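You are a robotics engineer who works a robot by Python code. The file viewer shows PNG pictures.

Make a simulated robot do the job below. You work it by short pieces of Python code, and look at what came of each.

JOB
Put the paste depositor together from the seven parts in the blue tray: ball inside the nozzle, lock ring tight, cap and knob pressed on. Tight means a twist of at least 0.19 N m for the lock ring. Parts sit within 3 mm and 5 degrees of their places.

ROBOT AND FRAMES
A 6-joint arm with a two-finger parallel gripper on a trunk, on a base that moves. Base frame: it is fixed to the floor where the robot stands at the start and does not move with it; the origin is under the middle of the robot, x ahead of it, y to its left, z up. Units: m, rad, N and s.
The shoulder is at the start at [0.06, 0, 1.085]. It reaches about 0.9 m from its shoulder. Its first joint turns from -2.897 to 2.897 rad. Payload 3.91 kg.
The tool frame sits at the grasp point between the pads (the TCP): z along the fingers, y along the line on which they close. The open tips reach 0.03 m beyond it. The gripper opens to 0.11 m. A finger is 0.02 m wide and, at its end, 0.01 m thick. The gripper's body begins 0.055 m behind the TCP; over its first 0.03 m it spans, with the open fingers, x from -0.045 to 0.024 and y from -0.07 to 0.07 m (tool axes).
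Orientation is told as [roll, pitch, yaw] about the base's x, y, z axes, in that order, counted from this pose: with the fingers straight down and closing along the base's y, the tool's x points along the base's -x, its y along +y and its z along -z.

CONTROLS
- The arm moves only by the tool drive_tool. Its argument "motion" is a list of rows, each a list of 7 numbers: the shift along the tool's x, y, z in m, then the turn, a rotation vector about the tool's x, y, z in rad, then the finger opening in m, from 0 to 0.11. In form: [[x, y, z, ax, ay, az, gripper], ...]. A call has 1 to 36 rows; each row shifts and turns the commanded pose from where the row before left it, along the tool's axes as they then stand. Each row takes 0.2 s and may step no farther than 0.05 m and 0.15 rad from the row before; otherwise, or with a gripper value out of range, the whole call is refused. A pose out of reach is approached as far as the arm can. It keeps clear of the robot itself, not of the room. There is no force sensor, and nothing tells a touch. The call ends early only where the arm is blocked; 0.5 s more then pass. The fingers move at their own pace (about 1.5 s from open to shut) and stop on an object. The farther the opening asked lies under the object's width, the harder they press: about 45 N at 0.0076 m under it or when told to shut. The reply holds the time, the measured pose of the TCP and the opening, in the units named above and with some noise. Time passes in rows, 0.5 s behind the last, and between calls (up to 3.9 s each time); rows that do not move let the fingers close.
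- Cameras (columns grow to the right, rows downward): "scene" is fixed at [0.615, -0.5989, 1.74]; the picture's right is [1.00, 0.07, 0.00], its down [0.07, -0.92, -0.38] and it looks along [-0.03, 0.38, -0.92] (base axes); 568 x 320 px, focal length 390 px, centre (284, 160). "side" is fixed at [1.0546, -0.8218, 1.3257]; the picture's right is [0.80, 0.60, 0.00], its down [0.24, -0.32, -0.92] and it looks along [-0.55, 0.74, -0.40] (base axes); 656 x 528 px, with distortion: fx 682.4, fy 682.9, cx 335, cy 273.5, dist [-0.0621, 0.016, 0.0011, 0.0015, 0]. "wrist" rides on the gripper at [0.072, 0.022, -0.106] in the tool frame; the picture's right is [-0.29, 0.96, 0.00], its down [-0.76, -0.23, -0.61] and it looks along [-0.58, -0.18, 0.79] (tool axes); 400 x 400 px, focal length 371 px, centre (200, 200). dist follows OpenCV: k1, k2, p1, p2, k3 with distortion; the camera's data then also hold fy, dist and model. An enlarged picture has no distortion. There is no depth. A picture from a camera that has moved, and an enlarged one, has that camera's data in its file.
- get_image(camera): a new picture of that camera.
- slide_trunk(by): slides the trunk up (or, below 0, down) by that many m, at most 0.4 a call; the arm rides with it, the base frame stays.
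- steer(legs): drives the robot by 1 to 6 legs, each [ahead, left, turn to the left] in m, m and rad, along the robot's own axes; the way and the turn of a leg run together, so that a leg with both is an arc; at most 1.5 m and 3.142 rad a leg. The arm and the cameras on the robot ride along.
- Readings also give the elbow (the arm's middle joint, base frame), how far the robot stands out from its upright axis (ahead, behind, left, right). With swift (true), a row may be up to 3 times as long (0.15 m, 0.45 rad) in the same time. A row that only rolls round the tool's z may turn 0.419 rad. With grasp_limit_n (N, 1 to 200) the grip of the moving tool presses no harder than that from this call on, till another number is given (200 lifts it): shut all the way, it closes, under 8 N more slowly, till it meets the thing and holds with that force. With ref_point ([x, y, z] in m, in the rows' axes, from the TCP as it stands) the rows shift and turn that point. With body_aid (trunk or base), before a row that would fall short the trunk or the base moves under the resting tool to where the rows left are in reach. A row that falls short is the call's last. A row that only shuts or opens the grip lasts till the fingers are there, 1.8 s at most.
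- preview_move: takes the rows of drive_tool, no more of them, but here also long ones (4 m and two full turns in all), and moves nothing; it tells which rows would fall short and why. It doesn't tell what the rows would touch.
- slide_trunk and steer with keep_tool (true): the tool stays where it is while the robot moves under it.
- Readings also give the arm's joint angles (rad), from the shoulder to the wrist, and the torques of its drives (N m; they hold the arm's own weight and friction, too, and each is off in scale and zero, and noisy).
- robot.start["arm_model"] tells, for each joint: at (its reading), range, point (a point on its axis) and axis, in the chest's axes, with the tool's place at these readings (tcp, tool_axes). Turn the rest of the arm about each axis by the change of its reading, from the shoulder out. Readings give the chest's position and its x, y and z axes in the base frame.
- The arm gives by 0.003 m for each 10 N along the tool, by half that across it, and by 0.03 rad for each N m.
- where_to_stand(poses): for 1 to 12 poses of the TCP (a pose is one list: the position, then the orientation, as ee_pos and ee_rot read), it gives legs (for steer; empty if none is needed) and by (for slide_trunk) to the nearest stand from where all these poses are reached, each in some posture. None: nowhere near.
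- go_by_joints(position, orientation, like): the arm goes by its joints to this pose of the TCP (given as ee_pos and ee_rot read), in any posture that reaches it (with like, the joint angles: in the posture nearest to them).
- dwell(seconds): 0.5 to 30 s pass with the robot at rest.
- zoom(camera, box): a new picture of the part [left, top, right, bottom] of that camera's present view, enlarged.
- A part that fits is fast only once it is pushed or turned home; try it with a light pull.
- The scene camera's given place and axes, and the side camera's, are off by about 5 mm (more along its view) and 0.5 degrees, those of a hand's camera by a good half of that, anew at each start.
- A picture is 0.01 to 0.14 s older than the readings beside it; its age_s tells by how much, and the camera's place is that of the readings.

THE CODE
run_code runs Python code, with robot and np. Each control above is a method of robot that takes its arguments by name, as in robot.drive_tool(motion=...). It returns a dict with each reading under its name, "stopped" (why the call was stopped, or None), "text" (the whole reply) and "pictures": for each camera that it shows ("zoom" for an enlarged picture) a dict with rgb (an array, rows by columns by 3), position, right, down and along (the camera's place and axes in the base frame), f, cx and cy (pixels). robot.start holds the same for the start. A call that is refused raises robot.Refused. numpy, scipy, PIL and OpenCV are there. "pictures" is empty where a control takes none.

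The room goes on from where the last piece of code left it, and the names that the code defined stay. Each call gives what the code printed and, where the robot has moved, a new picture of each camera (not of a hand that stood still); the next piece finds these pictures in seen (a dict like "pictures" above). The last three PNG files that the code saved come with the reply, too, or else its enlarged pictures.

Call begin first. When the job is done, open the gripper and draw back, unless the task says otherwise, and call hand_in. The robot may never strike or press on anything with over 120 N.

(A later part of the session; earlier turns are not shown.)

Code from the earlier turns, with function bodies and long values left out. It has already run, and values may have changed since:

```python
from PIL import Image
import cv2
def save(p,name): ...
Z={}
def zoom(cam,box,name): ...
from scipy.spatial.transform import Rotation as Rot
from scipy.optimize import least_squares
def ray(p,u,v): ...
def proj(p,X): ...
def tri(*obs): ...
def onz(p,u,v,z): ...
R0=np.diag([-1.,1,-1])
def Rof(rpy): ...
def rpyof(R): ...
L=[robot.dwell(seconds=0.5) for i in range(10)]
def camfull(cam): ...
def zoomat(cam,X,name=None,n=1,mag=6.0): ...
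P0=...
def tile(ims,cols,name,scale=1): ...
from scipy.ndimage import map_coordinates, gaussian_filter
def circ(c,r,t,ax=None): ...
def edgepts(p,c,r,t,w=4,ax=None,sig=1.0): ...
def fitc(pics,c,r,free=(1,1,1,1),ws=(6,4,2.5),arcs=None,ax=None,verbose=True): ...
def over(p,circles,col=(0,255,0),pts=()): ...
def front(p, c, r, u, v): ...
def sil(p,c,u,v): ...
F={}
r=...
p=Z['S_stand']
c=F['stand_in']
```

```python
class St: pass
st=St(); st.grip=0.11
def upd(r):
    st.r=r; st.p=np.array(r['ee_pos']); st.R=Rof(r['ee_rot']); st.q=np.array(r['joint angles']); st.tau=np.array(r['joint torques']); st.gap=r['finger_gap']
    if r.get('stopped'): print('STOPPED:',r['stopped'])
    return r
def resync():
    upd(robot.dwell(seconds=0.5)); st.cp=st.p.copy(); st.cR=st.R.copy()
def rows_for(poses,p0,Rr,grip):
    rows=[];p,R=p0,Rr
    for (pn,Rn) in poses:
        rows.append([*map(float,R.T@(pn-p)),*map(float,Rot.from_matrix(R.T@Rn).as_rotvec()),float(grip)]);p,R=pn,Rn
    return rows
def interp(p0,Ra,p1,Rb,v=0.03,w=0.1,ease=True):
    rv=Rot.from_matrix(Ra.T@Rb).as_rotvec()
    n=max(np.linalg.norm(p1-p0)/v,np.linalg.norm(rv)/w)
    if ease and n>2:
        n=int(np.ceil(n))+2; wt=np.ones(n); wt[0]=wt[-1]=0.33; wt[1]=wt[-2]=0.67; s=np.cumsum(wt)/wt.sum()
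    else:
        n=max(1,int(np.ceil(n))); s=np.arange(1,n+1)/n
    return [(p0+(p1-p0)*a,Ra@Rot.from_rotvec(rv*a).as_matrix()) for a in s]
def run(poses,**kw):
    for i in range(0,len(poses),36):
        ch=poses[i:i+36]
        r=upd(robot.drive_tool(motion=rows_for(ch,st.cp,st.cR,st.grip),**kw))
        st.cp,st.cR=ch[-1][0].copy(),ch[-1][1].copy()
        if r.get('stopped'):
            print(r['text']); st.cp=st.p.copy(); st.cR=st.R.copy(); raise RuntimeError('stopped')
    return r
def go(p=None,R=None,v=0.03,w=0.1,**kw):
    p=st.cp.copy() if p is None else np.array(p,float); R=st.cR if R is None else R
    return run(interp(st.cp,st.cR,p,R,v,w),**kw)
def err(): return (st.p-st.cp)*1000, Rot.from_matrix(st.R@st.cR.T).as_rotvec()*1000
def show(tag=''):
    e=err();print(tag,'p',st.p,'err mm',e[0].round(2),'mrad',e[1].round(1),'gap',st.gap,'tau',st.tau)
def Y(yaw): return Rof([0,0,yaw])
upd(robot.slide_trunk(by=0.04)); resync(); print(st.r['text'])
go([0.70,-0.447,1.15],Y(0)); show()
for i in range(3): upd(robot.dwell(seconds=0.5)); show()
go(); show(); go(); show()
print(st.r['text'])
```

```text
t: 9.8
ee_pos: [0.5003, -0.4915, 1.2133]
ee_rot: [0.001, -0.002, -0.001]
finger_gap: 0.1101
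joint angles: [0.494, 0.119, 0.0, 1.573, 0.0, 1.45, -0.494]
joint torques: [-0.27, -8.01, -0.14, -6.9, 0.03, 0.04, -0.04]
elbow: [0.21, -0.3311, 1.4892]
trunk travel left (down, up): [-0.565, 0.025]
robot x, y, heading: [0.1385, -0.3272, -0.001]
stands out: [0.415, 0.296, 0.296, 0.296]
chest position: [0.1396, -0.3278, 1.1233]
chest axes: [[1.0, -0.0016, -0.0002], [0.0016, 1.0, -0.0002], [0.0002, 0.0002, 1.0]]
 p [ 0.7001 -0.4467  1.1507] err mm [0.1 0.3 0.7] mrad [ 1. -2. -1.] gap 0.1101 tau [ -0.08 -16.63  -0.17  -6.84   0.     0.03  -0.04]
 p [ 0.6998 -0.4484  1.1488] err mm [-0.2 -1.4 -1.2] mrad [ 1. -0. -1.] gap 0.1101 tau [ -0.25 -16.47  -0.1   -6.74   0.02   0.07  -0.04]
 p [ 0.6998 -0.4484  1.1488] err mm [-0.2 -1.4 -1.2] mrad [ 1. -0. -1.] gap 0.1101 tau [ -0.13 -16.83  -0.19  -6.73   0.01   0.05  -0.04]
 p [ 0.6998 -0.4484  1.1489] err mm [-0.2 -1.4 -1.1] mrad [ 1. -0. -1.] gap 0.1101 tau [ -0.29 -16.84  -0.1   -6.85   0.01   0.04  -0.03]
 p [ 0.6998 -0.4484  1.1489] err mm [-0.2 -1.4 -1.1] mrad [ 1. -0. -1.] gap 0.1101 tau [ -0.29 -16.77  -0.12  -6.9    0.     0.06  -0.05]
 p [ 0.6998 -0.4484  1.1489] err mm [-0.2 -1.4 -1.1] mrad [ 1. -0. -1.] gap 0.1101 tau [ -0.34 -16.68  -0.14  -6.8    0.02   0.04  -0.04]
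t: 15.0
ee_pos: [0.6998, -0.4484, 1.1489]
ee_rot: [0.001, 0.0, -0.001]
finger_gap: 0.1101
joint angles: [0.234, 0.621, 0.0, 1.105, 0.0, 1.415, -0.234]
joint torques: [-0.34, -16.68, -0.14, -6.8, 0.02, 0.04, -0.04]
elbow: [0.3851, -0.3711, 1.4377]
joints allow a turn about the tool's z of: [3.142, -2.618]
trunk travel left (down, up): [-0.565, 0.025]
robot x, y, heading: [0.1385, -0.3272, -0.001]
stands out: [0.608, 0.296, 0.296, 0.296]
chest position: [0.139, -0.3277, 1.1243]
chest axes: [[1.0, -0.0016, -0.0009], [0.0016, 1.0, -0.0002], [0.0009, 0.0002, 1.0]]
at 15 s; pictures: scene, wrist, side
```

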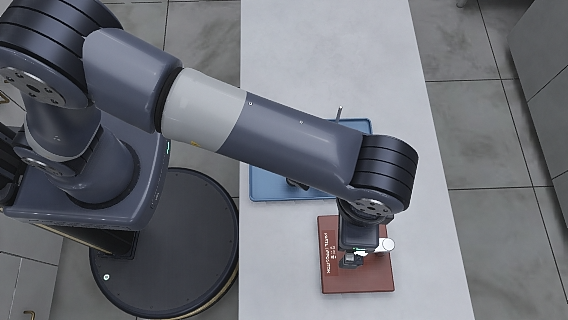

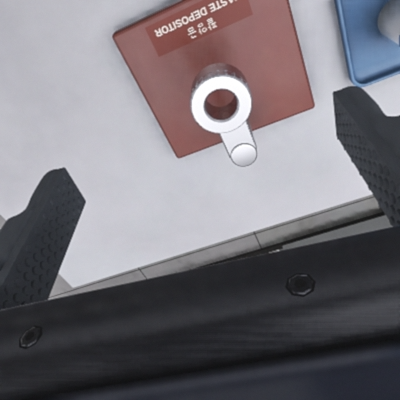

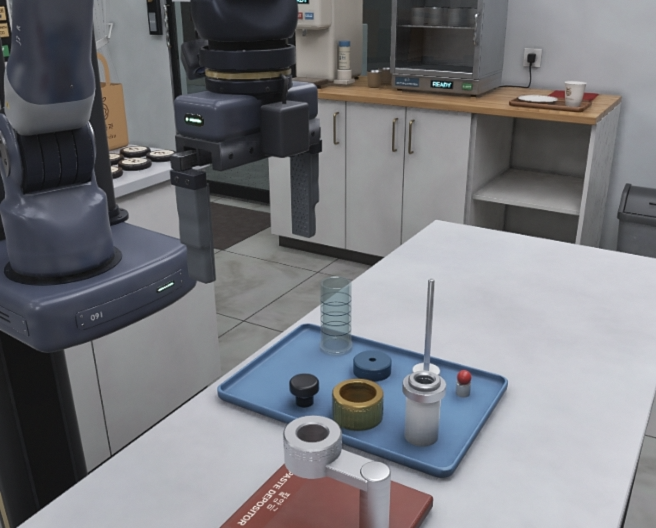

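```python
def settle(t=1.0): return upd(robot.dwell(seconds=t))
def wshot(X,mag,n=1):
    p=robot.get_image(camera='wrist')['pictures']['wrist']
    u,v=proj(p,X);w=400/mag
    u=np.clip(u,w/2,400-w/2);v=np.clip(v,w/2,400-w/2)
    ps=[robot.zoom(camera='wrist',box=[float(u-w/2),float(v-w/2),float(u+w/2),float(v+w/2)])['pictures']['zoom'] for i in range(n)]
    q=dict(ps[0]);q['rgb']=np.mean([a['rgb'] for a in ps],0).astype(np.uint8);q['cam']='wrist';q['tp']=st.p.copy();q['tR']=st.R.copy()
    return q
W=[]
Xs=F['stand_out'][:3]
for yaw,off,h in [(0,0.03,0.08),(1.2,0.03,0.08),(2.4,0.03,0.08),(1.57,0.09,0.14),(0,0.1,0.14),(-1.2,0.03,0.08),(-2.4,0.03,0.08),(-1.57,-0.01,0.14),(0,-0.01,0.14)]:
    R=Y(yaw); go(Xs+R@np.array([off,0,-h]),R,w=0.14); settle(); show()
    q=wshot(Xs,3.0); q['what']='stand'; W.append(q)
tile([over(q,[F['stand_in'],F['stand_out']]) for q in W],3,'t1.png')
```

```text
p [ 0.7228 -0.4483  1.0527] err mm [ 0.03 -0.53  0.7 ] mrad [ 1. -0. -1.] gap 0.1101 tau [ -0.18 -18.37  -0.01  -6.39   0.01   0.06  -0.03]
 p [ 0.7428 -0.4763  1.052 ] err mm [ 0.9  -0.57  0.  ] mrad [ 0.9  5.  -4. ] gap 0.1101 tau [ -0.2  -19.54  -0.16  -6.5   -0.03   0.03  -0.05]
 p [ 0.7753 -0.4682  1.0518] err mm [ 0.4  -0.16 -0.2 ] mrad [-3.8  6.2 -2. ] gap 0.1101 tau [ -0.24 -20.84  -0.13  -6.75   0.     0.02  -0.04]
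 p [ 0.7519 -0.5394  1.1129] err mm [-0.8  -1.63  0.9 ] mrad [1. 1. 3.] gap 0.1101 tau [ -0.16 -20.52  -0.1   -6.95  -0.02   0.01  -0.05]
 p [ 0.6539 -0.4479  1.1111] err mm [ 1.13 -0.13 -0.9 ] mrad [ 1.  4. -3.] gap 0.1101 tau [ -0.24 -14.92  -0.14  -6.48   0.     0.04  -0.04]
 p [ 0.7432 -0.421   1.0504] err mm [ 1.3  -1.19 -1.6 ] mrad [ 1.9  6.1 -2. ] gap 0.1101 tau [ -0.19 -19.26  -0.07  -6.34   0.04   0.02  -0.04]
 p [ 0.7761 -0.4284  1.0505] err mm [ 1.2  -0.89 -1.5 ] mrad [0.2 4.2 3. ] gap 0.1101 tau [ -0.29 -20.47  -0.19  -6.64   0.02   0.02  -0.05]
 p [ 0.7531 -0.4597  1.1111] err mm [ 0.32 -1.93 -0.9 ] mrad [-3.  6. -7.] gap 0.1101 tau [ -0.18 -19.56  -0.07  -6.91  -0.01   0.03  -0.04]
 p [ 0.7634 -0.4486  1.1116] err mm [ 0.63 -0.83 -0.4 ] mrad [-4.  3. -4.] gap 0.1101 tau [ -0.26 -19.89  -0.15  -6.88   0.02   0.06  -0.03]
at 46 s; pictures: scene, wrist, side, t1.png
```

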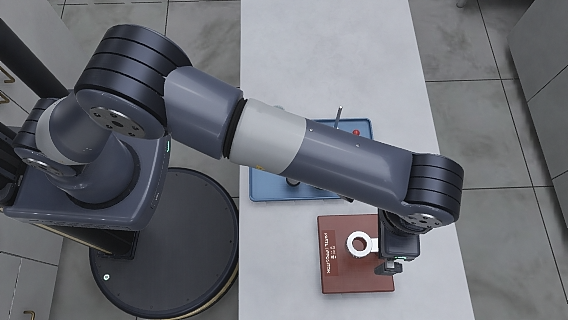

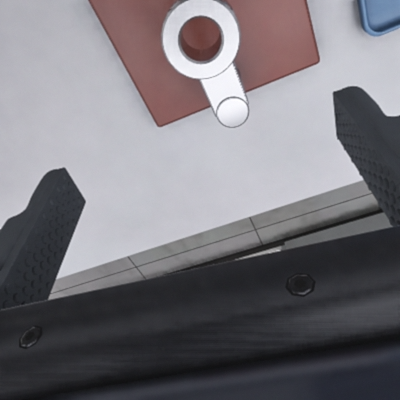

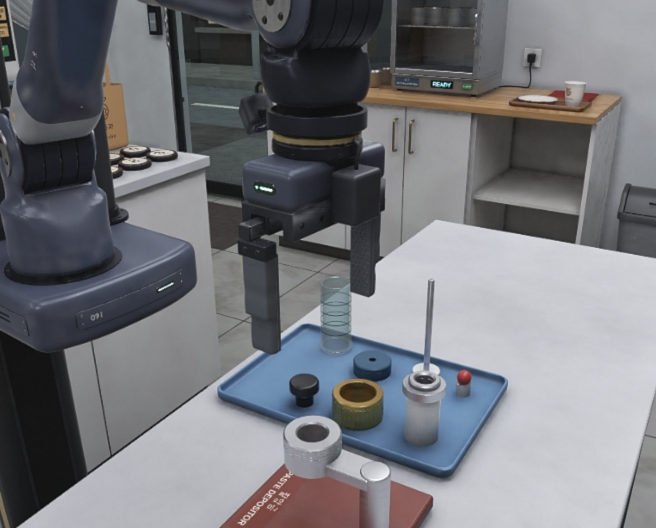

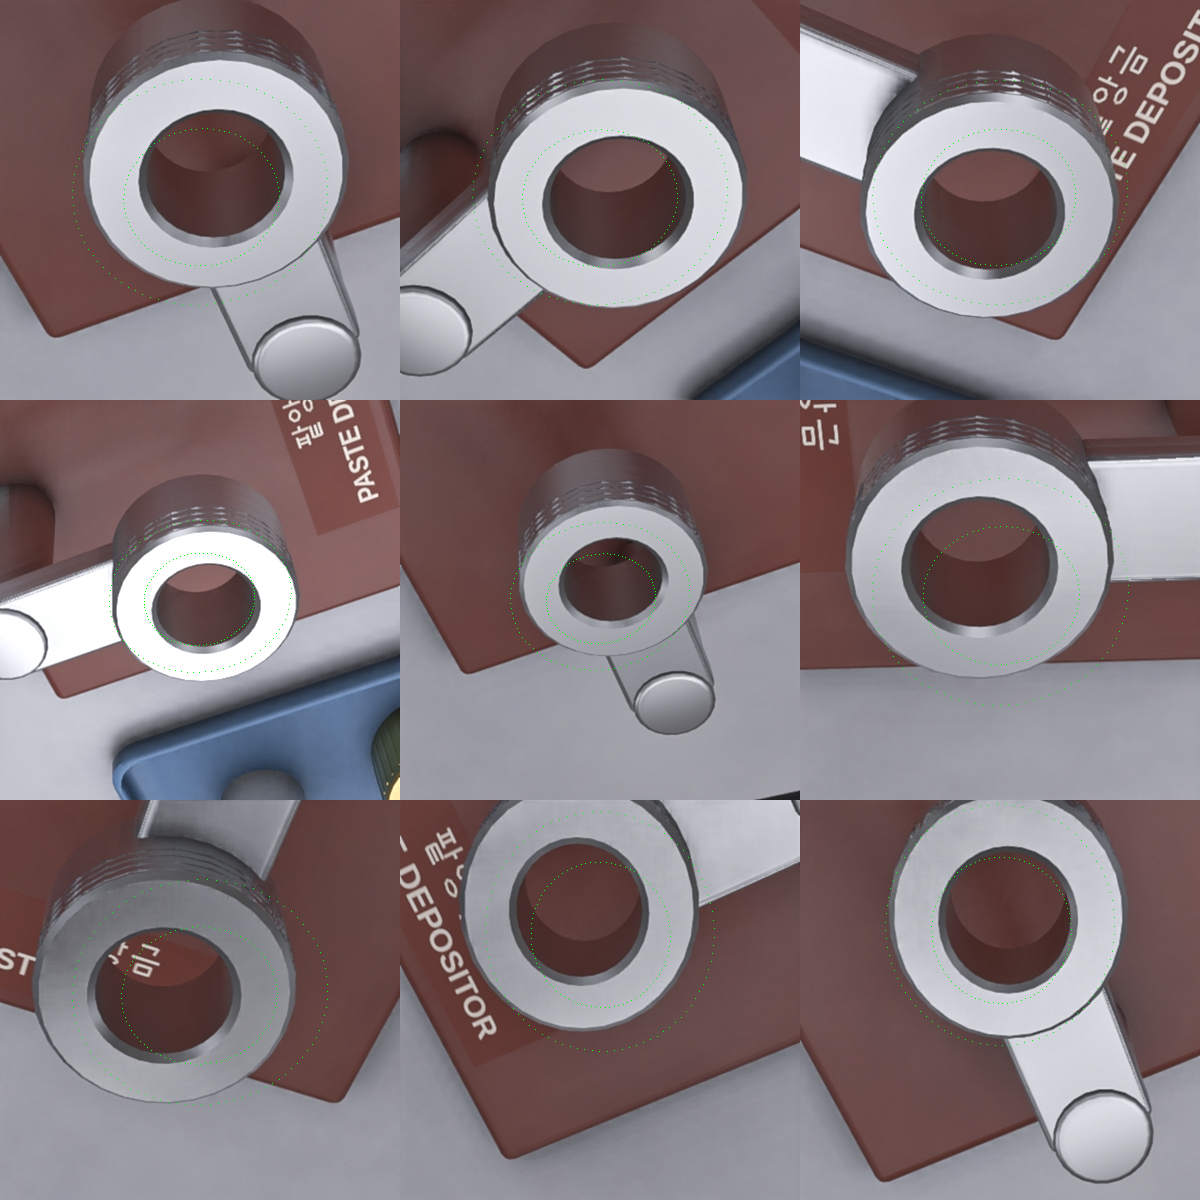

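```python
G0={'ring':F['ring_in'][:3],'cap':F['cap_in'][:3],'noz':F['noz_in'][:3],'ball':np.array([0.7603,-0.1632,0.8868]),'knob':np.array([0.6149,-0.2904,0.885]),'bar':np.array([0.5665,-0.161,0.93]),'pis':np.array([0.7075,-0.16,0.875])}
W2=[]
for pos,yaw in [([0.62,-0.23,1.08],0),([0.68,-0.30,1.08],1.57),([0.68,-0.13,1.08],-1.57),([0.76,-0.19,1.08],-2.9)]:
    go([st.cp[0],st.cp[1],max(st.cp[2],1.08)]); go(pos,Y(yaw),w=0.14); settle(); show()
    p=robot.get_image(camera='wrist')['pictures']['wrist']
    for k,X in G0.items():
        u,v=proj(p,X)
        if 25<u<375 and 25<v<250:
            q=wshot(X,3.0 if k=='bar' else 4.0);q['what']=k;W2.append(q)
print([q['what'] for q in W2])
tile([over(q,list(F.values())) for q in W2],6,'t1.png',0.7)
```

```text
p [ 0.6185 -0.2301  1.0787] err mm [-1.5 -0.1 -1.3] mrad [-3.  2. -1.] gap 0.1101 tau [ -0.13 -13.36  -0.18  -6.03   0.     0.01  -0.05]
 p [ 0.68   -0.3011  1.0792] err mm [ 0.  -1.1 -0.8] mrad [ 0.  3. -4.] gap 0.1101 tau [ -0.22 -15.7   -0.17  -6.29  -0.01   0.04  -0.02]
 p [ 0.6796 -0.1299  1.0785] err mm [-0.4  0.1 -1.5] mrad [-4.  3. -1.] gap 0.1101 tau [ -0.2  -17.42  -0.14  -6.59   0.02   0.01  -0.03]
 p [ 0.7523 -0.1874  1.0793] err mm [-7.7  2.6 -0.7] mrad [  6.1   4.1 140. ] gap 0.1101 tau [ -0.16 -19.6    0.08  -6.74   0.02   0.01  -0.06]
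['ring', 'cap', 'noz', 'ball', 'knob', 'pis', 'ring', 'cap', 'noz', 'ball', 'knob', 'pis', 'ring', 'cap', 'noz', 'ball', 'knob', 'bar', 'pis', 'ring', 'cap', 'noz', 'ball', 'knob', 'pis']
at 65 s; pictures: scene, wrist, side, t1.png
```

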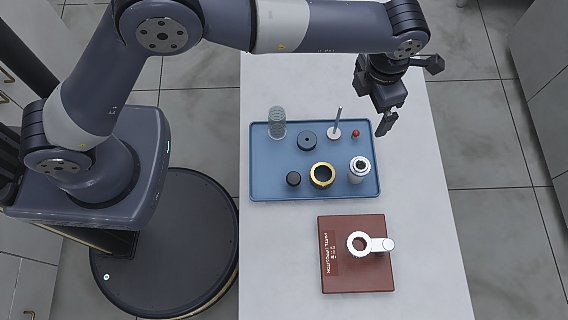

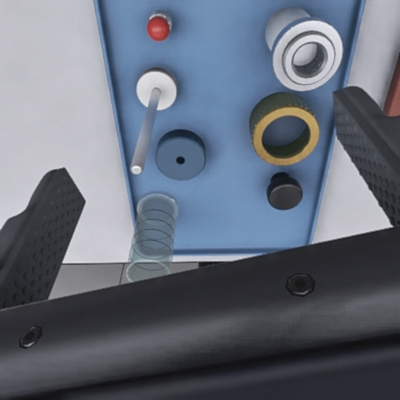

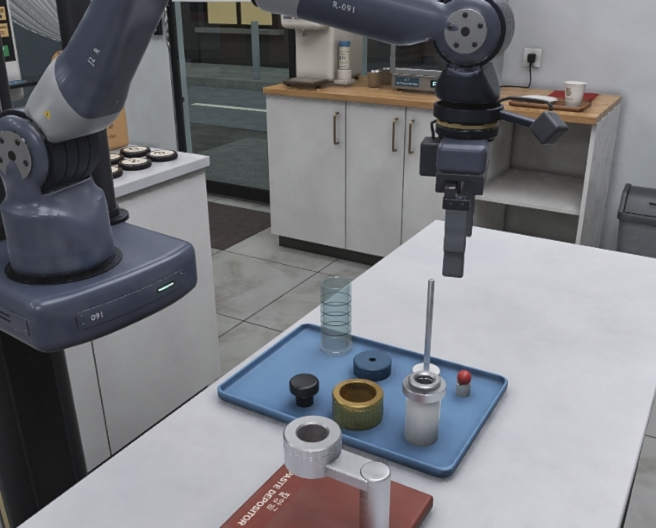

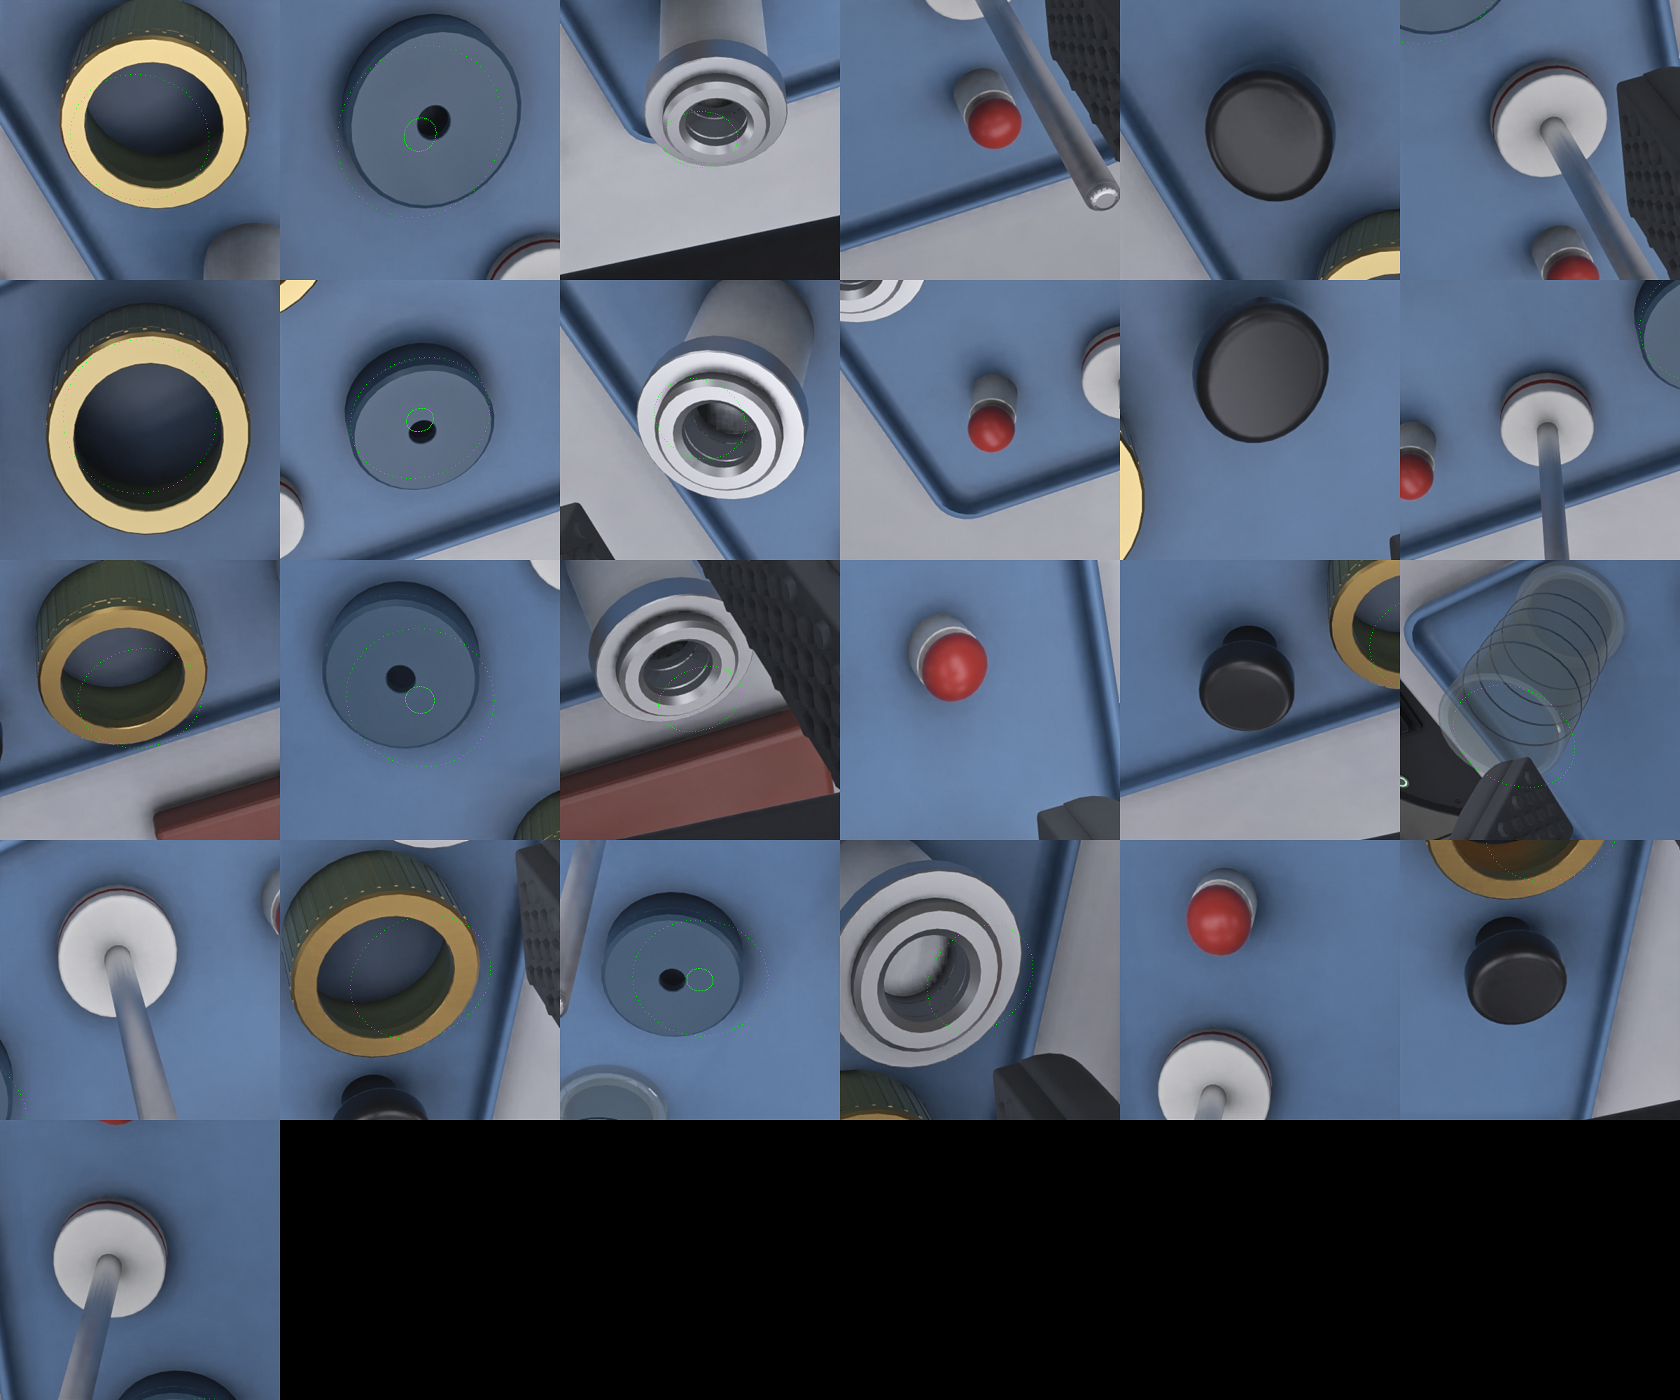

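```python
print(st.r['text'])
CAL={'wrist':np.zeros(6),'side':np.zeros(6),'scene':np.zeros(6)}
def cor(p,cal=None):
    cal=CAL if cal is None else cal
    c=cal[p['cam']];M=np.stack([p['right'],p['down'],p['along']],1)
    U,_,Vt=np.linalg.svd(M);M=U@Vt
    M2=M@Rot.from_rotvec(c[3:]).as_matrix()
    q=dict(p);q['position']=np.array(p['position'])+M@c[:3];q['right'],q['down'],q['along']=M2.T
    return q
obs=[(W[i],'stand',uv) for i,uv in enumerate([(216,178),(218,202),(189,214),(206,207),(214,182),(179,166),(163,195),(179,109),(207,119)])]
for i,k,uv in [(1,'cap',(154,122)),(7,'cap',(142,152)),(13,'cap',(120,119)),(20,'cap',(112,140)),(3,'ball',(155,123)),(9,'ball',(151,149)),(15,'ball',(114,107)),(22,'ball',(99,80)),(0,'ring',(154,125)),(6,'ring',(147,156)),(12,'ring',(122,117)),(19,'ring',(105,138))]:
    obs.append((W2[i],k,np.array(uv)/0.7))
keys=['stand','cap','ball','ring'];X0=np.array([Xs,G0['cap'],G0['ball'],G0['ring']])
def res(x):
    cal={'wrist':x[:6]};X=x[6:].reshape(-1,3)
    return np.concatenate([proj(cor(p,cal),X[keys.index(k)])-uv for p,k,uv in obs]+[x[:3]/0.003,x[3:6]/0.005])
s=least_squares(res,np.r_[np.zeros(6),X0.ravel()],x_scale=1e-3)
print(s.x[:6],s.x[6:].reshape(-1,3),s.x[6:].reshape(-1,3)-X0,s.fun.round(1))
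CAL['wrist']=s.x[:6];X1=dict(zip(keys,s.x[6:].reshape(-1,3)))
```

```text
t: 65.0
ee_pos: [0.7523, -0.1874, 1.0793]
ee_rot: [-0.007, -0.002, -2.76]
finger_gap: 0.1101
joint angles: [-0.248, 0.838, 0.0, 0.96, 0.009, 1.344, 3.004]
joint torques: [-0.16, -19.6, 0.08, -6.74, 0.02, 0.01, -0.06]
elbow: [0.4396, -0.2669, 1.3905]
trunk travel left (down, up): [-0.565, 0.025]
robot x, y, heading: [0.1385, -0.3272, -0.001]
stands out: [0.715, 0.296, 0.296, 0.296]
chest position: [0.1393, -0.3269, 1.1245]
chest axes: [[1.0, -0.0016, -0.0011], [0.0016, 1.0, -0.0008], [0.0011, 0.0008, 1.0]]
[ 0.0004  0.0022 -0.0039  0.0011  0.0039  0.0055] [[ 0.7507 -0.4426  0.9718]
 [ 0.6399 -0.1773  0.8807]
 [ 0.7582 -0.1543  0.8856]
 [ 0.6803 -0.2693  0.8935]] [[-0.0021  0.0052 -0.0002]
 [-0.0018  0.0073  0.0009]
 [-0.0021  0.0089 -0.0012]
 [-0.0021  0.007  -0.0014]] [-1.2 -2.2 -1.6  2.3 -1.9  2.8 -1.5 -0.3 -4.9  0.1  4.4  1.1  0.1 -4.5 -4.1  7.6  4.6 -5.2  0.4 -2.7 -1.7  1.5  1.4  0.6  1.4  0.3  0.3 -3.2 -1.4
  2.2  1.3 -0.1  1.7  0.6 -0.5 -3.1 -0.8  2.2  0.5  1.6  1.4 -1.2  0.1  0.7 -1.3  0.2  0.8  1.1]
at 65 s; pictures: none, as the robot has not moved
```

```python
def ballpix(p,X,r=0.0085):
    im=p['rgb'].astype(float);m=((im[...,0]-(im[...,1]+im[...,2])/2)>30).astype(np.uint8)
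    n,lab=cv2.connectedComponents(m);u,v=proj(p,X)
    best=None
    for i in range(1,n):
        yy,xx=np.nonzero(lab==i)
        if len(xx)<200: continue
        d=np.hypot(xx.mean()-u,yy.mean()-v)
        if best is None or d<best[0]: best=(d,i)
    cs,_=cv2.findContours((lab==best[1]).astype(np.uint8),cv2.RETR_EXTERNAL,cv2.CHAIN_APPROX_NONE)
    c=max(cs,key=len)[:,0,:]+0.5
    D=np.array([ray(p,*a)[1] for a in c]);n_,*_=np.linalg.lstsq(D,np.ones(len(D)),rcond=None)
    ca=1/np.linalg.norm(n_);d=n_*ca
    return proj(p,p['position']+d),np.sqrt(1-ca*ca)
RAD={'stand':0.0147,'cap':0.0045,'ring':0.0214}
obs2=[]
for p,k,uv in obs:
    q=cor(p)
    if k=='ball':
        uv2,sa=ballpix(q,X1[k]);print('ball d',2*sa*np.linalg.norm(X1[k]-q['position']))
    else:
        c=onz(q,*uv,X1[k][2]);x=fitc([q],c,RAD[k],free=(1,1,0,1),ws=(5,3,2));uv2=proj(q,x[:3])
    obs2.append((p,k,uv2))
obs_old=obs;obs=obs2
s=least_squares(res,s.x,x_scale=1e-3)
print(s.x[:6],s.x[6:].reshape(-1,3),s.fun.round(1))
CAL['wrist']=s.x[:6];X1=dict(zip(keys,s.x[6:].reshape(-1,3)))
for p,k,uv in obs: print(k,p['tp'],rpyof(p['tR']).round(2),((onz(cor(p),*uv,X1[k][2])-X1[k])*1000).round(2))
```

```text
fit [ 0.7519 -0.4427  0.9718] d=0.0296 med res 0.21 120
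  fit [ 0.7506 -0.4423  0.9718] d=0.0295 med res 0.23 120
  fit [ 0.7503 -0.4429  0.9718] d=0.0296 med res 0.23 120
  fit [ 0.7505 -0.4414  0.9718] d=0.0296 med res 0.23 120
  fit [ 0.7519 -0.4416  0.9718] d=0.0298 med res 0.21 118
  fit [ 0.75   -0.4433  0.9718] d=0.0297 med res 0.23 119
  fit [ 0.7492 -0.4435  0.9718] d=0.0299 med res 0.22 118
  fit [ 0.7517 -0.4425  0.9718] d=0.0297 med res 0.22 120
  fit [ 0.7522 -0.4438  0.9718] d=0.0297 med res 0.23 120
  fit [ 0.6406 -0.1776  0.8807] d=0.0094 med res 0.24 120
  fit [ 0.6393 -0.1776  0.8807] d=0.0093 med res 0.12 120
  fit [ 0.6399 -0.1772  0.8807] d=0.0092 med res 0.25 120
  fit [ 0.64   -0.1771  0.8807] d=0.0091 med res 0.24 120
ball d 0.01636611561969502
ball d 0.016172713674079464
ball d 0.016952016897137205
ball d 0.01688476497665488
  fit [ 0.6821 -0.2698  0.8934] d=0.0433 med res 0.24 120
  fit [ 0.68   -0.2683  0.8934] d=0.0432 med res 0.24 120
  fit [ 0.6802 -0.2701  0.8934] d=0.0431 med res 0.25 120
  fit [ 0.6794 -0.2693  0.8934] d=0.0432 med res 0.26 120
[ 0.0004  0.0017 -0.0043  0.0023  0.0032  0.0056] [[ 0.7507 -0.4427  0.9715]
 [ 0.6397 -0.1771  0.8787]
 [ 0.7586 -0.1539  0.8847]
 [ 0.6803 -0.2693  0.8935]] [-1.1 -2.1 -1.4  2.2 -1.6  3.3 -1.1 -1.  -4.3  0.1  4.2  1.   0.  -4.4 -3.4  6.8  3.7 -4.4  0.4 -2.6 -2.3  1.6  0.9  0.6  1.4  0.4  0.4 -3.3 -1.2
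  2.4  1.2 -0.1  1.9  0.4  0.9 -3.3 -2.1  1.1  0.7  1.   1.3  0.7  0.1  0.6 -1.4  0.5  0.6  1.1]
stand [ 0.7228 -0.4483  1.0527] [ 0.  0. -0.] [0.5  0.09 0.  ]
stand [ 0.7428 -0.4763  1.052 ] [0.01 0.   1.2 ] [-0.5  -0.22  0.  ]
stand [ 0.7753 -0.4682  1.0518] [ 0.01 -0.    2.4 ] [ 0.11 -0.79  0.  ]
stand [ 0.7519 -0.5394  1.1129] [ 0.   -0.    1.57] [-0.22  0.4   0.  ]
stand [ 0.6539 -0.4479  1.1111] [ 0.  0. -0.] [0.31 1.12 0.  ]
stand [ 0.7432 -0.421   1.0504] [-0.   0.  -1.2] [-0.82  0.15  0.  ]
stand [ 0.7761 -0.4284  1.0505] [-0.  -0.  -2.4] [-0.86 -0.41  0.  ]
stand [ 0.7531 -0.4597  1.1111] [-0.01 -0.   -1.58] [1.13 1.08 0.  ]
stand [ 0.7634 -0.4486  1.1116] [-0.  0. -0.] [ 0.62 -1.02  0.  ]
cap [ 0.6185 -0.2301  1.0787] [-0.  0. -0.] [ 0.47 -0.17  0.  ]
cap [ 0.68   -0.3011  1.0792] [0.   0.   1.57] [-0.61 -0.27  0.  ]
cap [ 0.6796 -0.1299  1.0785] [-0.   -0.   -1.57] [-0.13  0.19  0.  ]
cap [ 0.7523 -0.1874  1.0793] [-0.01 -0.   -2.76] [0.08 0.35 0.  ]
ball [ 0.6185 -0.2301  1.0787] [-0.  0. -0.] [ 0.92 -0.2   0.  ]
ball [ 0.68   -0.3011  1.0792] [0.   0.   1.57] [-0.58 -0.65  0.  ]
ball [ 0.6796 -0.1299  1.0785] [-0.   -0.   -1.57] [-0.23  0.05  0.  ]
ball [ 0.7523 -0.1874  1.0793] [-0.01 -0.   -2.76] [0.04 0.36 0.  ]
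ring [ 0.6185 -0.2301  1.0787] [-0.  0. -0.] [ 0.68 -0.44  0.  ]
ring [ 0.68   -0.3011  1.0792] [0.   0.   1.57] [-0.46 -0.09  0.  ]
ring [ 0.6796 -0.1299  1.0785] [-0.   -0.   -1.57] [-0.08  0.35  0.  ]
ring [ 0.7523 -0.1874  1.0793] [-0.01 -0.   -2.76] [0.14 0.33 0.  ]
at 65 s; pictures: none, as the robot has not moved
```

```python
T=np.linspace(0,2*np.pi,60,endpoint=False)
CI={'stand_in':[*X1['stand'],0.0148],'ring_in':[*X1['ring'],0.0216],'cap_in':[*X1['cap'],0.0046],'noz_in':[*(F['noz_in'][:3]+[-0.002,0.007,-0.001]),0.012]}
EO=[]  # (pic, circle, t,q,N, pose id)
pid={}
def getpid(p):
    if p['cam']!='wrist': return -1
    return pid.setdefault(tuple(p['tp']),len(pid))
for p,k,uv in obs:
    if k=='ball': continue
    q=cor(p);x=fitc([q],onz(q,*uv,X1[k][2]),RAD[k],free=(1,1,0,1),ws=(4,2),verbose=False)
    EO.append((p,k+'_in',*edgepts(q,x[:3],x[3],T,2),getpid(p)))
for p in W2:
    if p['what']=='noz':
        q=cor(p);x=fitc([q],CI['noz_in'][:3],0.012,free=(1,1,0,1),ws=(6,4,2));EO.append((p,'noz_in',*edgepts(q,x[:3],x[3],T,2),getpid(p)))
for k in CI:
    for pre in 'SC':
        p=Z[pre+'_'+k.split('_')[0]];x=fitc([p],F[k][:3],F[k][3],free=(1,1,0,1),ws=(3,2),verbose=False)
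        EO.append((p,k,*edgepts(p,x[:3],x[3],T,2),-1))
BO=[(p,uv,getpid(p)) for p,k,uv in obs if k=='ball']+[(Z[n],ballpix(Z[n],G0['ball'])[0],-1) for n in ['S_ball','C_ball']]
ck=list(CI);npz=len(pid)
def unpack(x):
    return {'wrist':x[:6],'side':x[6:12],'scene':x[12:18]},x[18:34].reshape(4,4),x[34:37],x[37:].reshape(-1,6)
def resb(x):
    cal,Cs,Bl,PP=unpack(x);out=[]
    def cc(p,i): return cor(p,cal) if i<0 else cor(p,{'wrist':cal['wrist']+PP[i]})
    for p,k,t,q,N,i in EO:
        c=Cs[ck.index(k)];out.append(((proj(cc(p,i),circ(c[:3],c[3],t))-q)*N).sum(1)/1.5)
    for p,uv,i in BO: out.append((proj(cc(p,i),Bl)-uv)/0.6)
    out+= [x[:3]/0.003,x[3:6]/0.005,x[6:9]/0.005,x[9:12]/0.008,x[12:15]/0.005,x[15:18]/0.008,(PP/np.array([0.0004]*3+[0.0015]*3)).ravel()]
    return np.concatenate(out)
x0=np.r_[CAL['wrist'],np.zeros(12),np.array([CI[k] for k in ck]).ravel(),X1['ball'],np.zeros(npz*6)]
s=least_squares(resb,x0,x_scale=1e-3);s=least_squares(resb,s.x,x_scale=1e-3,loss='soft_l1')
cal,Cs,Bl,PP=unpack(s.x);print(cal);print(ck,Cs,Bl);print((PP*1000).round(2));print(np.median(abs(s.fun)))
cov=np.linalg.inv(s.jac.T@s.jac);print(np.sqrt(np.diag(cov))[:37]*1000)
CAL={k:v.copy() for k,v in cal.items()};CI=dict(zip(ck,Cs.copy()));BALL=Bl.copy()
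```

```text
fit [ 0.7607 -0.2595  0.9368] d=0.0241 med res 0.22 114
  fit [ 0.7595 -0.2592  0.9368] d=0.0240 med res 0.22 120
  fit [ 0.7598 -0.2587  0.9368] d=0.0240 med res 0.24 117
  fit [ 0.7599 -0.2591  0.9368] d=0.0230 med res 0.56 73
{'wrist': array([ 0.0002, -0.0016, -0.0022, -0.0017,  0.0032,  0.0059]), 'side': array([ 0.0012, -0.0007, -0.0025, -0.0008,  0.0013,  0.0039]), 'scene': array([-0.0036, -0.0001,  0.0026,  0.0046,  0.0012, -0.0028])}
['stand_in', 'ring_in', 'cap_in', 'noz_in'] [[ 0.7507 -0.4425  0.9676  0.0149]
 [ 0.68   -0.2696  0.8897  0.0216]
 [ 0.6393 -0.1772  0.8749  0.0047]
 [ 0.76   -0.2594  0.9327  0.012 ]] [ 0.7585 -0.1539  0.881 ]
[[ 0.05 -0.1  -0.17  0.29  0.2   0.02]
 [-0.05  0.48 -0.1  -1.34 -0.16  0.02]
 [-0.19  0.62  0.09 -1.45 -0.6  -0.05]
 [-0.1  -0.13 -0.08  0.56 -0.38 -0.07]
 [-0.33 -0.08  0.11  0.41 -1.76 -0.11]
 [ 0.72  0.15  0.16 -0.36  1.35  0.17]
 [ 0.02 -0.47  0.21  1.35 -0.01 -0.04]
 [-0.32  0.52  0.27 -2.93 -0.95 -0.41]
 [ 0.67 -0.31 -0.12  1.28  1.81  0.52]
 [ 0.06 -0.29  0.16  2.27 -0.06 -0.32]
 [-0.1  -0.17 -0.12 -0.14  0.02 -0.16]
 [ 0.02  0.05 -0.24 -0.38 -0.03 -0.04]
 [ 0.08  0.07 -0.17 -0.34  1.3   1.01]]
0.15233183800292774
[0.3953 1.7505 2.2308 1.3456 1.5291 1.518  0.9951 2.662  1.5523 1.209  1.466  1.6261 1.9166 2.3897 2.7293 2.5267 2.1515 2.0736 0.2247 0.223  2.8846
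 0.0388 0.2646 0.2679 2.9019 0.0411 0.3695 0.3725 2.9206 0.0224 0.2594 0.2593 2.8769 0.0301 0.3839 0.3866 2.9215]
at 65 s; pictures: none, as the robot has not moved
```

```python
def run(poses,tol=0.02,**kw):
    for i in range(0,len(poses),36):
        ch=poses[i:i+36]
        r=upd(robot.drive_tool(motion=rows_for(ch,st.cp,st.cR,st.grip),**kw))
        st.cp,st.cR=ch[-1][0].copy(),ch[-1][1].copy()
        e=err();extra=[l for l in r['text'].split('\n') if l.split(':')[0] not in KNOWN]
        if extra: print(extra)
        if r.get('stopped') or np.linalg.norm(e[0])>tol*1000 or np.linalg.norm(e[1])>80:
            print(r['text']); raise RuntimeError('stopped/short')
    return r
KNOWN={l.split(':')[0] for l in st.r['text'].split('\n')}|{"joints allow a turn about the tool's z of"}
resync()
go([0.75,-0.30,1.08],Y(-1.2),w=0.14);settle();show()
go([0.752,-0.36,1.03],Y(0));settle();show()
def tipcorners(gap):
    return [np.array([sx*0.01,sy*(gap/2+t),0.03]) for sy in(-1,1) for sx in(-1,1) for t in (0,0.01)]
def sshot(X,mag=6,n=1,cam='side'): return zoomat(cam,X,None,n,mag)
tc=[st.p+st.R@c for c in tipcorners(st.gap)]
qa=sshot(st.p+st.R@[0,-0.06,0.02]);qb=sshot(st.p+st.R@[0,0.06,0.02])
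qc=wshot(st.p+st.R@[0,-0.058,0.022],4);qd=wshot(st.p+st.R@[0,0.058,0.022],4)
tile([over(cor(q),[],pts=tc) for q in (qa,qb,qc,qd)],2,'t1.png')
```

```text
p [ 0.7502 -0.2994  1.0798] err mm [ 0.2  0.6 -0.2] mrad [-3.  -3.3 -3. ] gap 0.1101 tau [ -0.23 -18.85  -0.18  -6.63   0.04   0.01  -0.04]
 p [ 0.7516 -0.359   1.0293] err mm [-0.4  1.  -0.7] mrad [-4.  0. -7.] gap 0.1101 tau [ -0.27 -19.46  -0.13  -6.26   0.     0.03  -0.06]
at 74 s; pictures: scene, wrist, side, t1.png
```

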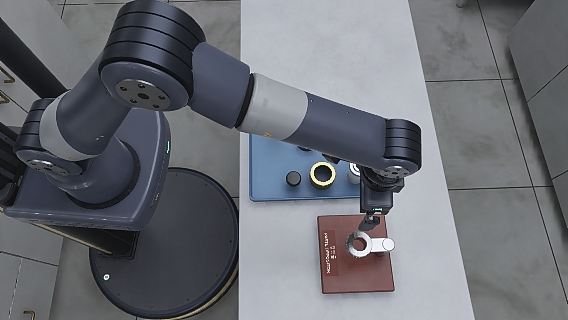

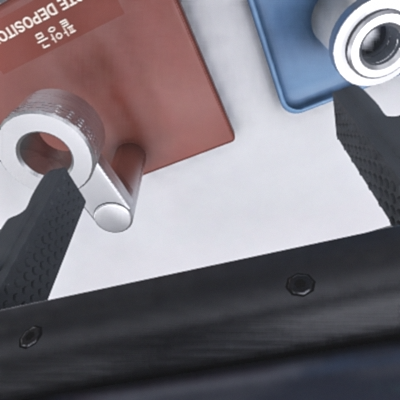

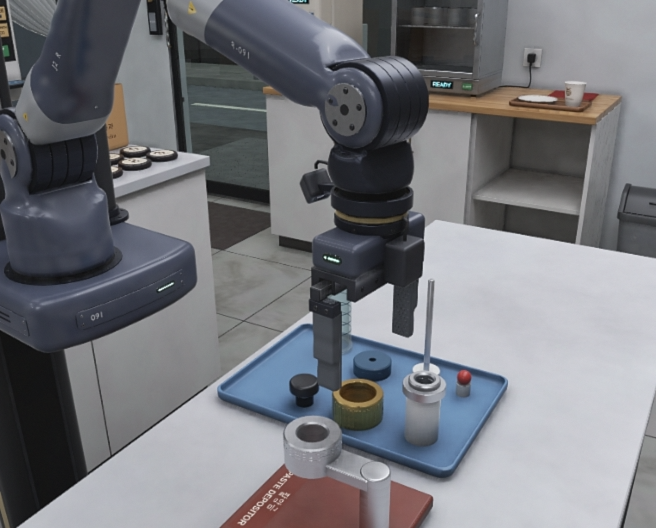

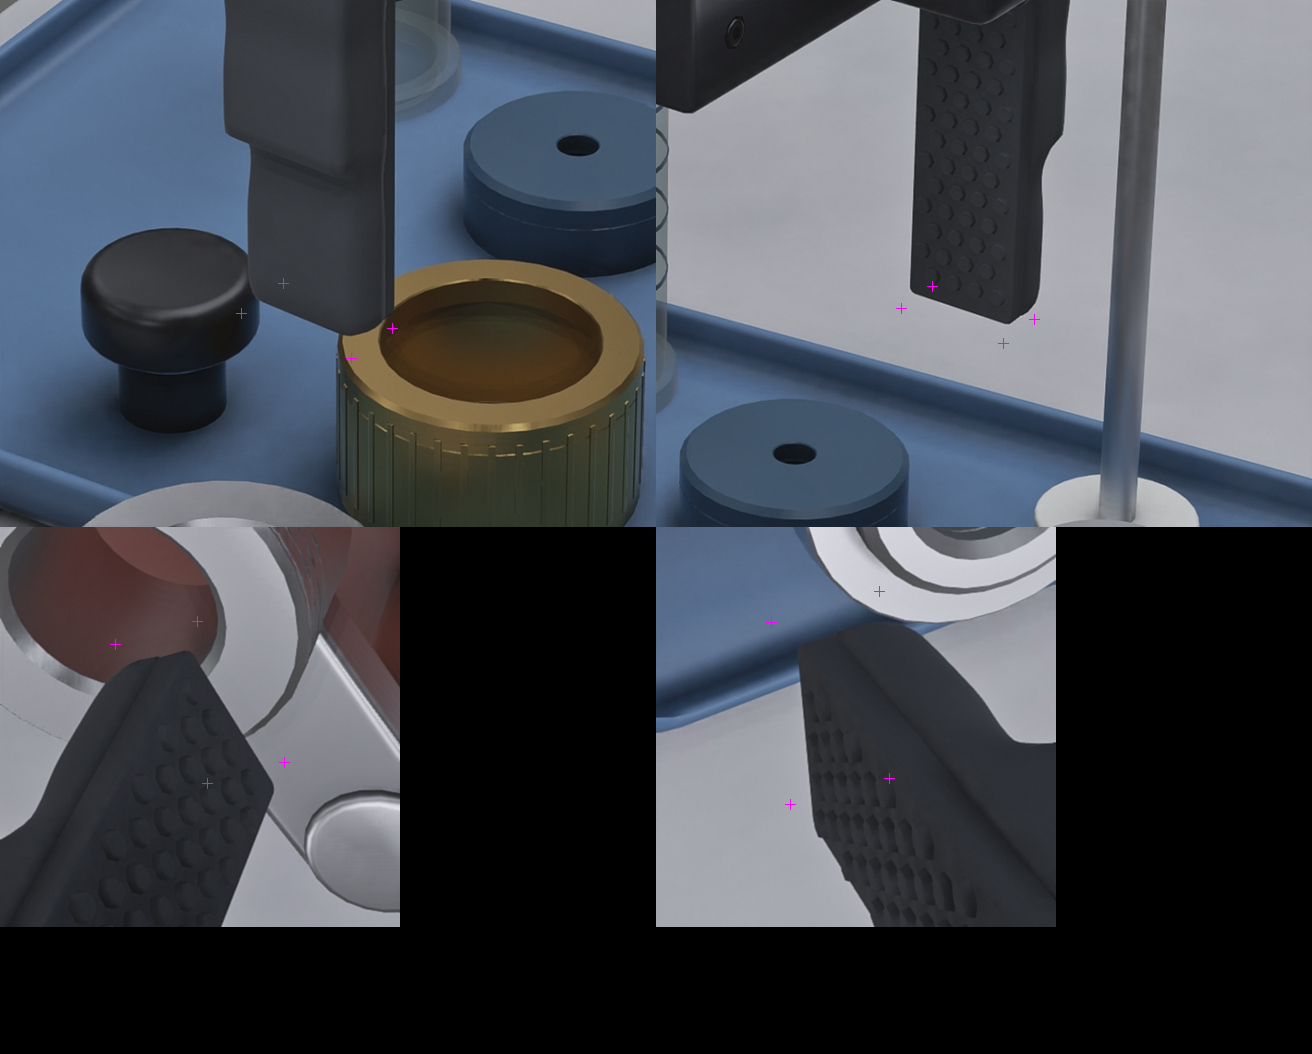

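```python
dz=np.array([0,0,-0.003])
for cam,p in [('wrist',W[0]),('side',Z['S_ring']),('scene',Z['C_ring'])]:
    M=np.stack([p['right'],p['down'],p['along']],1);CAL[cam][:3]+=M.T@dz
for k in CI: CI[k][:3]+=dz
BALL+=dz
STAND=CI['stand_in'][:3].copy();NOZ=CI['noz_in'][:3].copy()
print(STAND,NOZ,BALL,CI)
def servo(p,R,n=4,tol=0.0003,rtol=0.003,t=0.6):
    p=np.array(p,float)
    for i in range(n):
        e=p-st.p;er=Rot.from_matrix(R@st.R.T).as_rotvec()
        if np.linalg.norm(e)<tol and np.linalg.norm(er)<rtol: break
        go(st.cp+0.8*e,Rot.from_rotvec(0.6*er).as_matrix()@st.cR);settle(t)
    print('servo',i,((st.p-p)*1000).round(2),(Rot.from_matrix(st.R@R.T).as_rotvec()*1000).round(1))
def grip(w,n=1,**kw):
    st.grip=w;r=run([(st.cp,st.cR)]*n,**kw);return r
def intool(X): return st.R.T@(np.asarray(X)-st.p)
st.grip=0.07
tgt=np.array([NOZ[0],NOZ[1],0.99])
go([NOZ[0],NOZ[1],1.03],Y(0));go(tgt);settle();show();servo(tgt,Y(0))
q=cor(wshot(NOZ,2.5));x=fitc([q],NOZ,0.012,free=(1,1,0,1),ws=(8,4,2));print(intool(x[:3]))
qs=cor(sshot(NOZ+[0,0,0.015],4))
tile([over(q,[x]),over(qs,[x])],2,'t1.png')
```

```text
[ 0.7507 -0.4425  0.9646] [ 0.76   -0.2594  0.9297] [ 0.7585 -0.1539  0.878 ] {'stand_in': array([ 0.7507, -0.4425,  0.9646,  0.0149]), 'ring_in': array([ 0.68  , -0.2696,  0.8867,  0.0216]), 'cap_in': array([ 0.6393, -0.1772,  0.8719,  0.0047]), 'noz_in': array([ 0.76  , -0.2594,  0.9297,  0.012 ])}
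 p [ 0.7597 -0.258   0.9893] err mm [-0.27  1.38 -0.7 ] mrad [-4.  2. -7.] gap 0.0701 tau [ -0.25 -20.21  -0.09  -6.06   0.     0.04  -0.03]
servo 3 [-0.67 -0.42  1.3 ] [-6.  3.  1.]
  fit [ 0.7595 -0.2592  0.9297] d=0.0242 med res 0.24 120
[-0.0004  0.001   0.0616]
at 82 s; pictures: scene, wrist, side, t1.png
```

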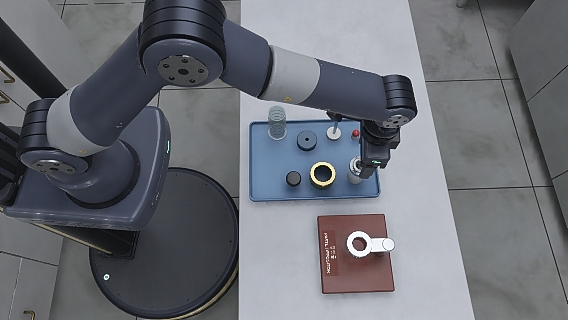

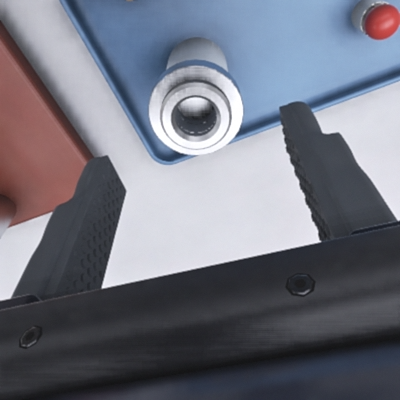

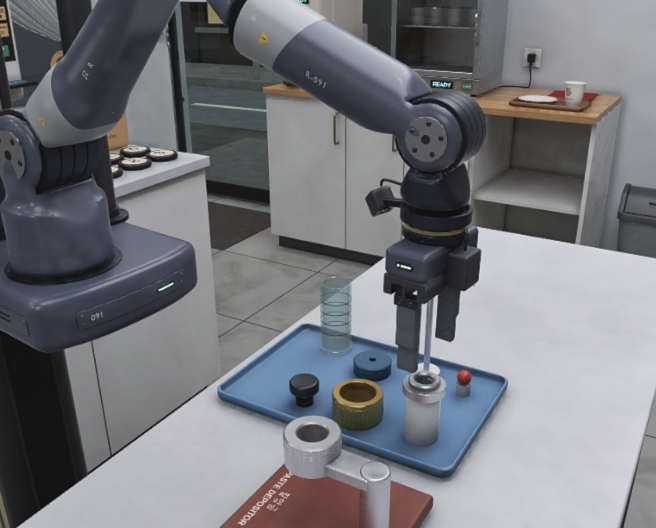

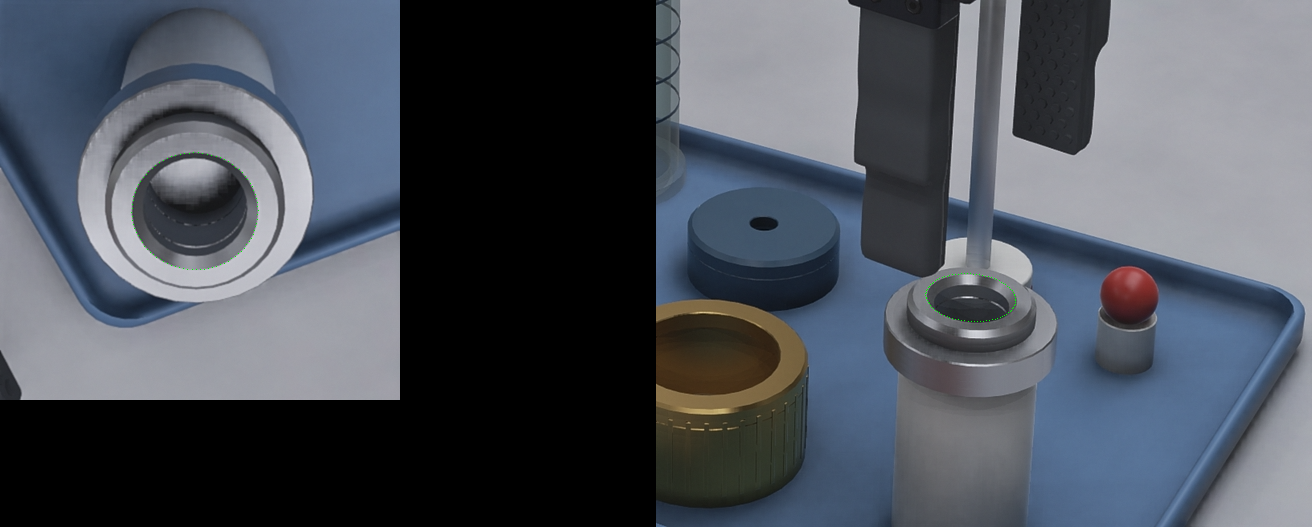

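```python
show('start');print(st.cp-tgt,rpyof(st.cR))
go(tgt,Y(0));settle();show('base')
for t in (1,2,4): settle(t);show('wait')
for ax in (0,1):
    for k in [1,1,1,1,-1,-1,-1,-1]:
        d=np.zeros(3);d[ax]=0.0005*k;go(st.cp+d);a=st.p.copy();settle(0.6);print(ax,((st.cp-tgt)*1000).round(1),((a-tgt)*1000).round(1),((st.p-tgt)*1000).round(1),st.r['ee_rot'],st.q)
```

```text
start p [ 0.7593 -0.2598  0.9913] err mm [0.53 0.62 0.18] mrad [-4.8  0.   1. ] gap 0.0701 tau [ -0.16 -20.22  -0.17  -5.97   0.     0.02  -0.03]
[-0.0012 -0.001   0.0011] [-0.0012  0.003  -0.    ]
base p [ 0.7608 -0.2585  0.99  ] err mm [0.83 0.88 0.  ] mrad [-6.  3.  1.] gap 0.0701 tau [ -0.32 -20.44  -0.22  -6.16  -0.01   0.04  -0.06]
wait p [ 0.7608 -0.2585  0.99  ] err mm [0.83 0.88 0.  ] mrad [-6.  3.  1.] gap 0.0701 tau [ -0.16 -20.24  -0.28  -5.88   0.02   0.05  -0.04]
wait p [ 0.7608 -0.2585  0.99  ] err mm [0.83 0.88 0.  ] mrad [-6.  3.  1.] gap 0.0701 tau [ -0.21 -20.21  -0.13  -6.16  -0.01   0.06  -0.04]
wait p [ 0.7608 -0.2585  0.99  ] err mm [0.83 0.88 0.  ] mrad [-6.  3.  1.] gap 0.0701 tau [ -0.14 -20.09  -0.13  -6.01  -0.01   0.03  -0.03]
0 [0.5 0.  0. ] [0.8 0.9 0. ] [0.8 0.9 0. ] [-0.006, 0.003, 0.001] [-0.127  0.93   0.     1.079 -0.005  1.136  0.124]
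0 [1. 0. 0.] [0.7 0.3 0.4] [0.6 0.2 0.3] [-0.006, 0.003, 0.001] [-0.126  0.934  0.     1.073 -0.005  1.14   0.124]
0 [1.5 0.  0. ] [0.6 0.3 0.4] [0.6 0.3 0.4] [-0.006, 0.003, 0.001] [-0.126  0.934  0.     1.073 -0.005  1.14   0.124]
0 [2. 0. 0.] [ 1.9  3.3 -0.4] [ 1.9  3.3 -0.3] [-0.006, 0.003, 0.001] [-0.126  0.935  0.     1.068 -0.005  1.141  0.124]
0 [1.5 0.  0. ] [ 1.9  3.3 -0.2] [ 1.9  3.3 -0.2] [-0.006, 0.003, 0.001] [-0.126  0.935  0.     1.068 -0.005  1.141  0.124]
0 [1. 0. 0.] [0.5 1.7 0.8] [0.6 1.7 0.7] [-0.006, 0.003, 0.001] [-0.126  0.932  0.     1.072 -0.005  1.141  0.124]
0 [0.5 0.  0. ] [0.8 2.2 0.1] [0.9 2.2 0.3] [-0.006, 0.003, 0.001] [-0.127  0.932  0.     1.077 -0.005  1.138  0.124]
0 [0. 0. 0.] [-0.2  1.6  0.5] [-0.1  1.6  0.4] [-0.006, 0.003, 0.001] [-0.126  0.927  0.     1.08  -0.005  1.138  0.124]
1 [0.  0.5 0. ] [-0.2  0.6  2. ] [-0.2  0.6  2. ] [-0.006, 0.003, 0.001] [-0.127  0.929  0.     1.079 -0.005  1.14   0.124]
1 [0. 1. 0.] [-0.9  2.  -0.2] [-0.9  2.  -0.2] [-0.006, 0.003, 0.001] [-0.127  0.93   0.     1.079 -0.005  1.138  0.126]
1 [0.  1.5 0. ] [-0.8  2.5  0. ] [-0.8  2.5 -0.1] [-0.006, 0.003, 0.001] [-0.129  0.93   0.     1.079 -0.005  1.138  0.126]
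1 [0. 2. 0.] [ 0.5  2.6 -0.1] [ 0.5  2.6 -0.2] [-0.006, 0.003, 0.001] [-0.129  0.93   0.     1.077 -0.005  1.138  0.127]
1 [0.  1.5 0. ] [ 0.5  2.5 -0.2] [ 0.5  2.5 -0.2] [-0.006, 0.003, 0.001] [-0.129  0.93   0.     1.077 -0.005  1.138  0.127]
1 [0. 1. 0.] [ 0.7  2.1 -0.1] [ 0.7  2.1 -0.1] [-0.006, 0.003, 0.001] [-0.129  0.93   0.     1.077 -0.005  1.14   0.126]
1 [0.  0.5 0. ] [-0.6  1.7  0.4] [-0.5  1.7  0.4] [-0.006, 0.003, 0.001] [-0.127  0.93   0.     1.075 -0.005  1.14   0.126]
1 [0. 0. 0.] [-0.4  1.2  0.5] [-0.4  1.2  0.5] [-0.006, 0.003, 0.001] [-0.127  0.93   0.     1.075 -0.005  1.14   0.124]
at 106 s; pictures: scene, wrist, side
```

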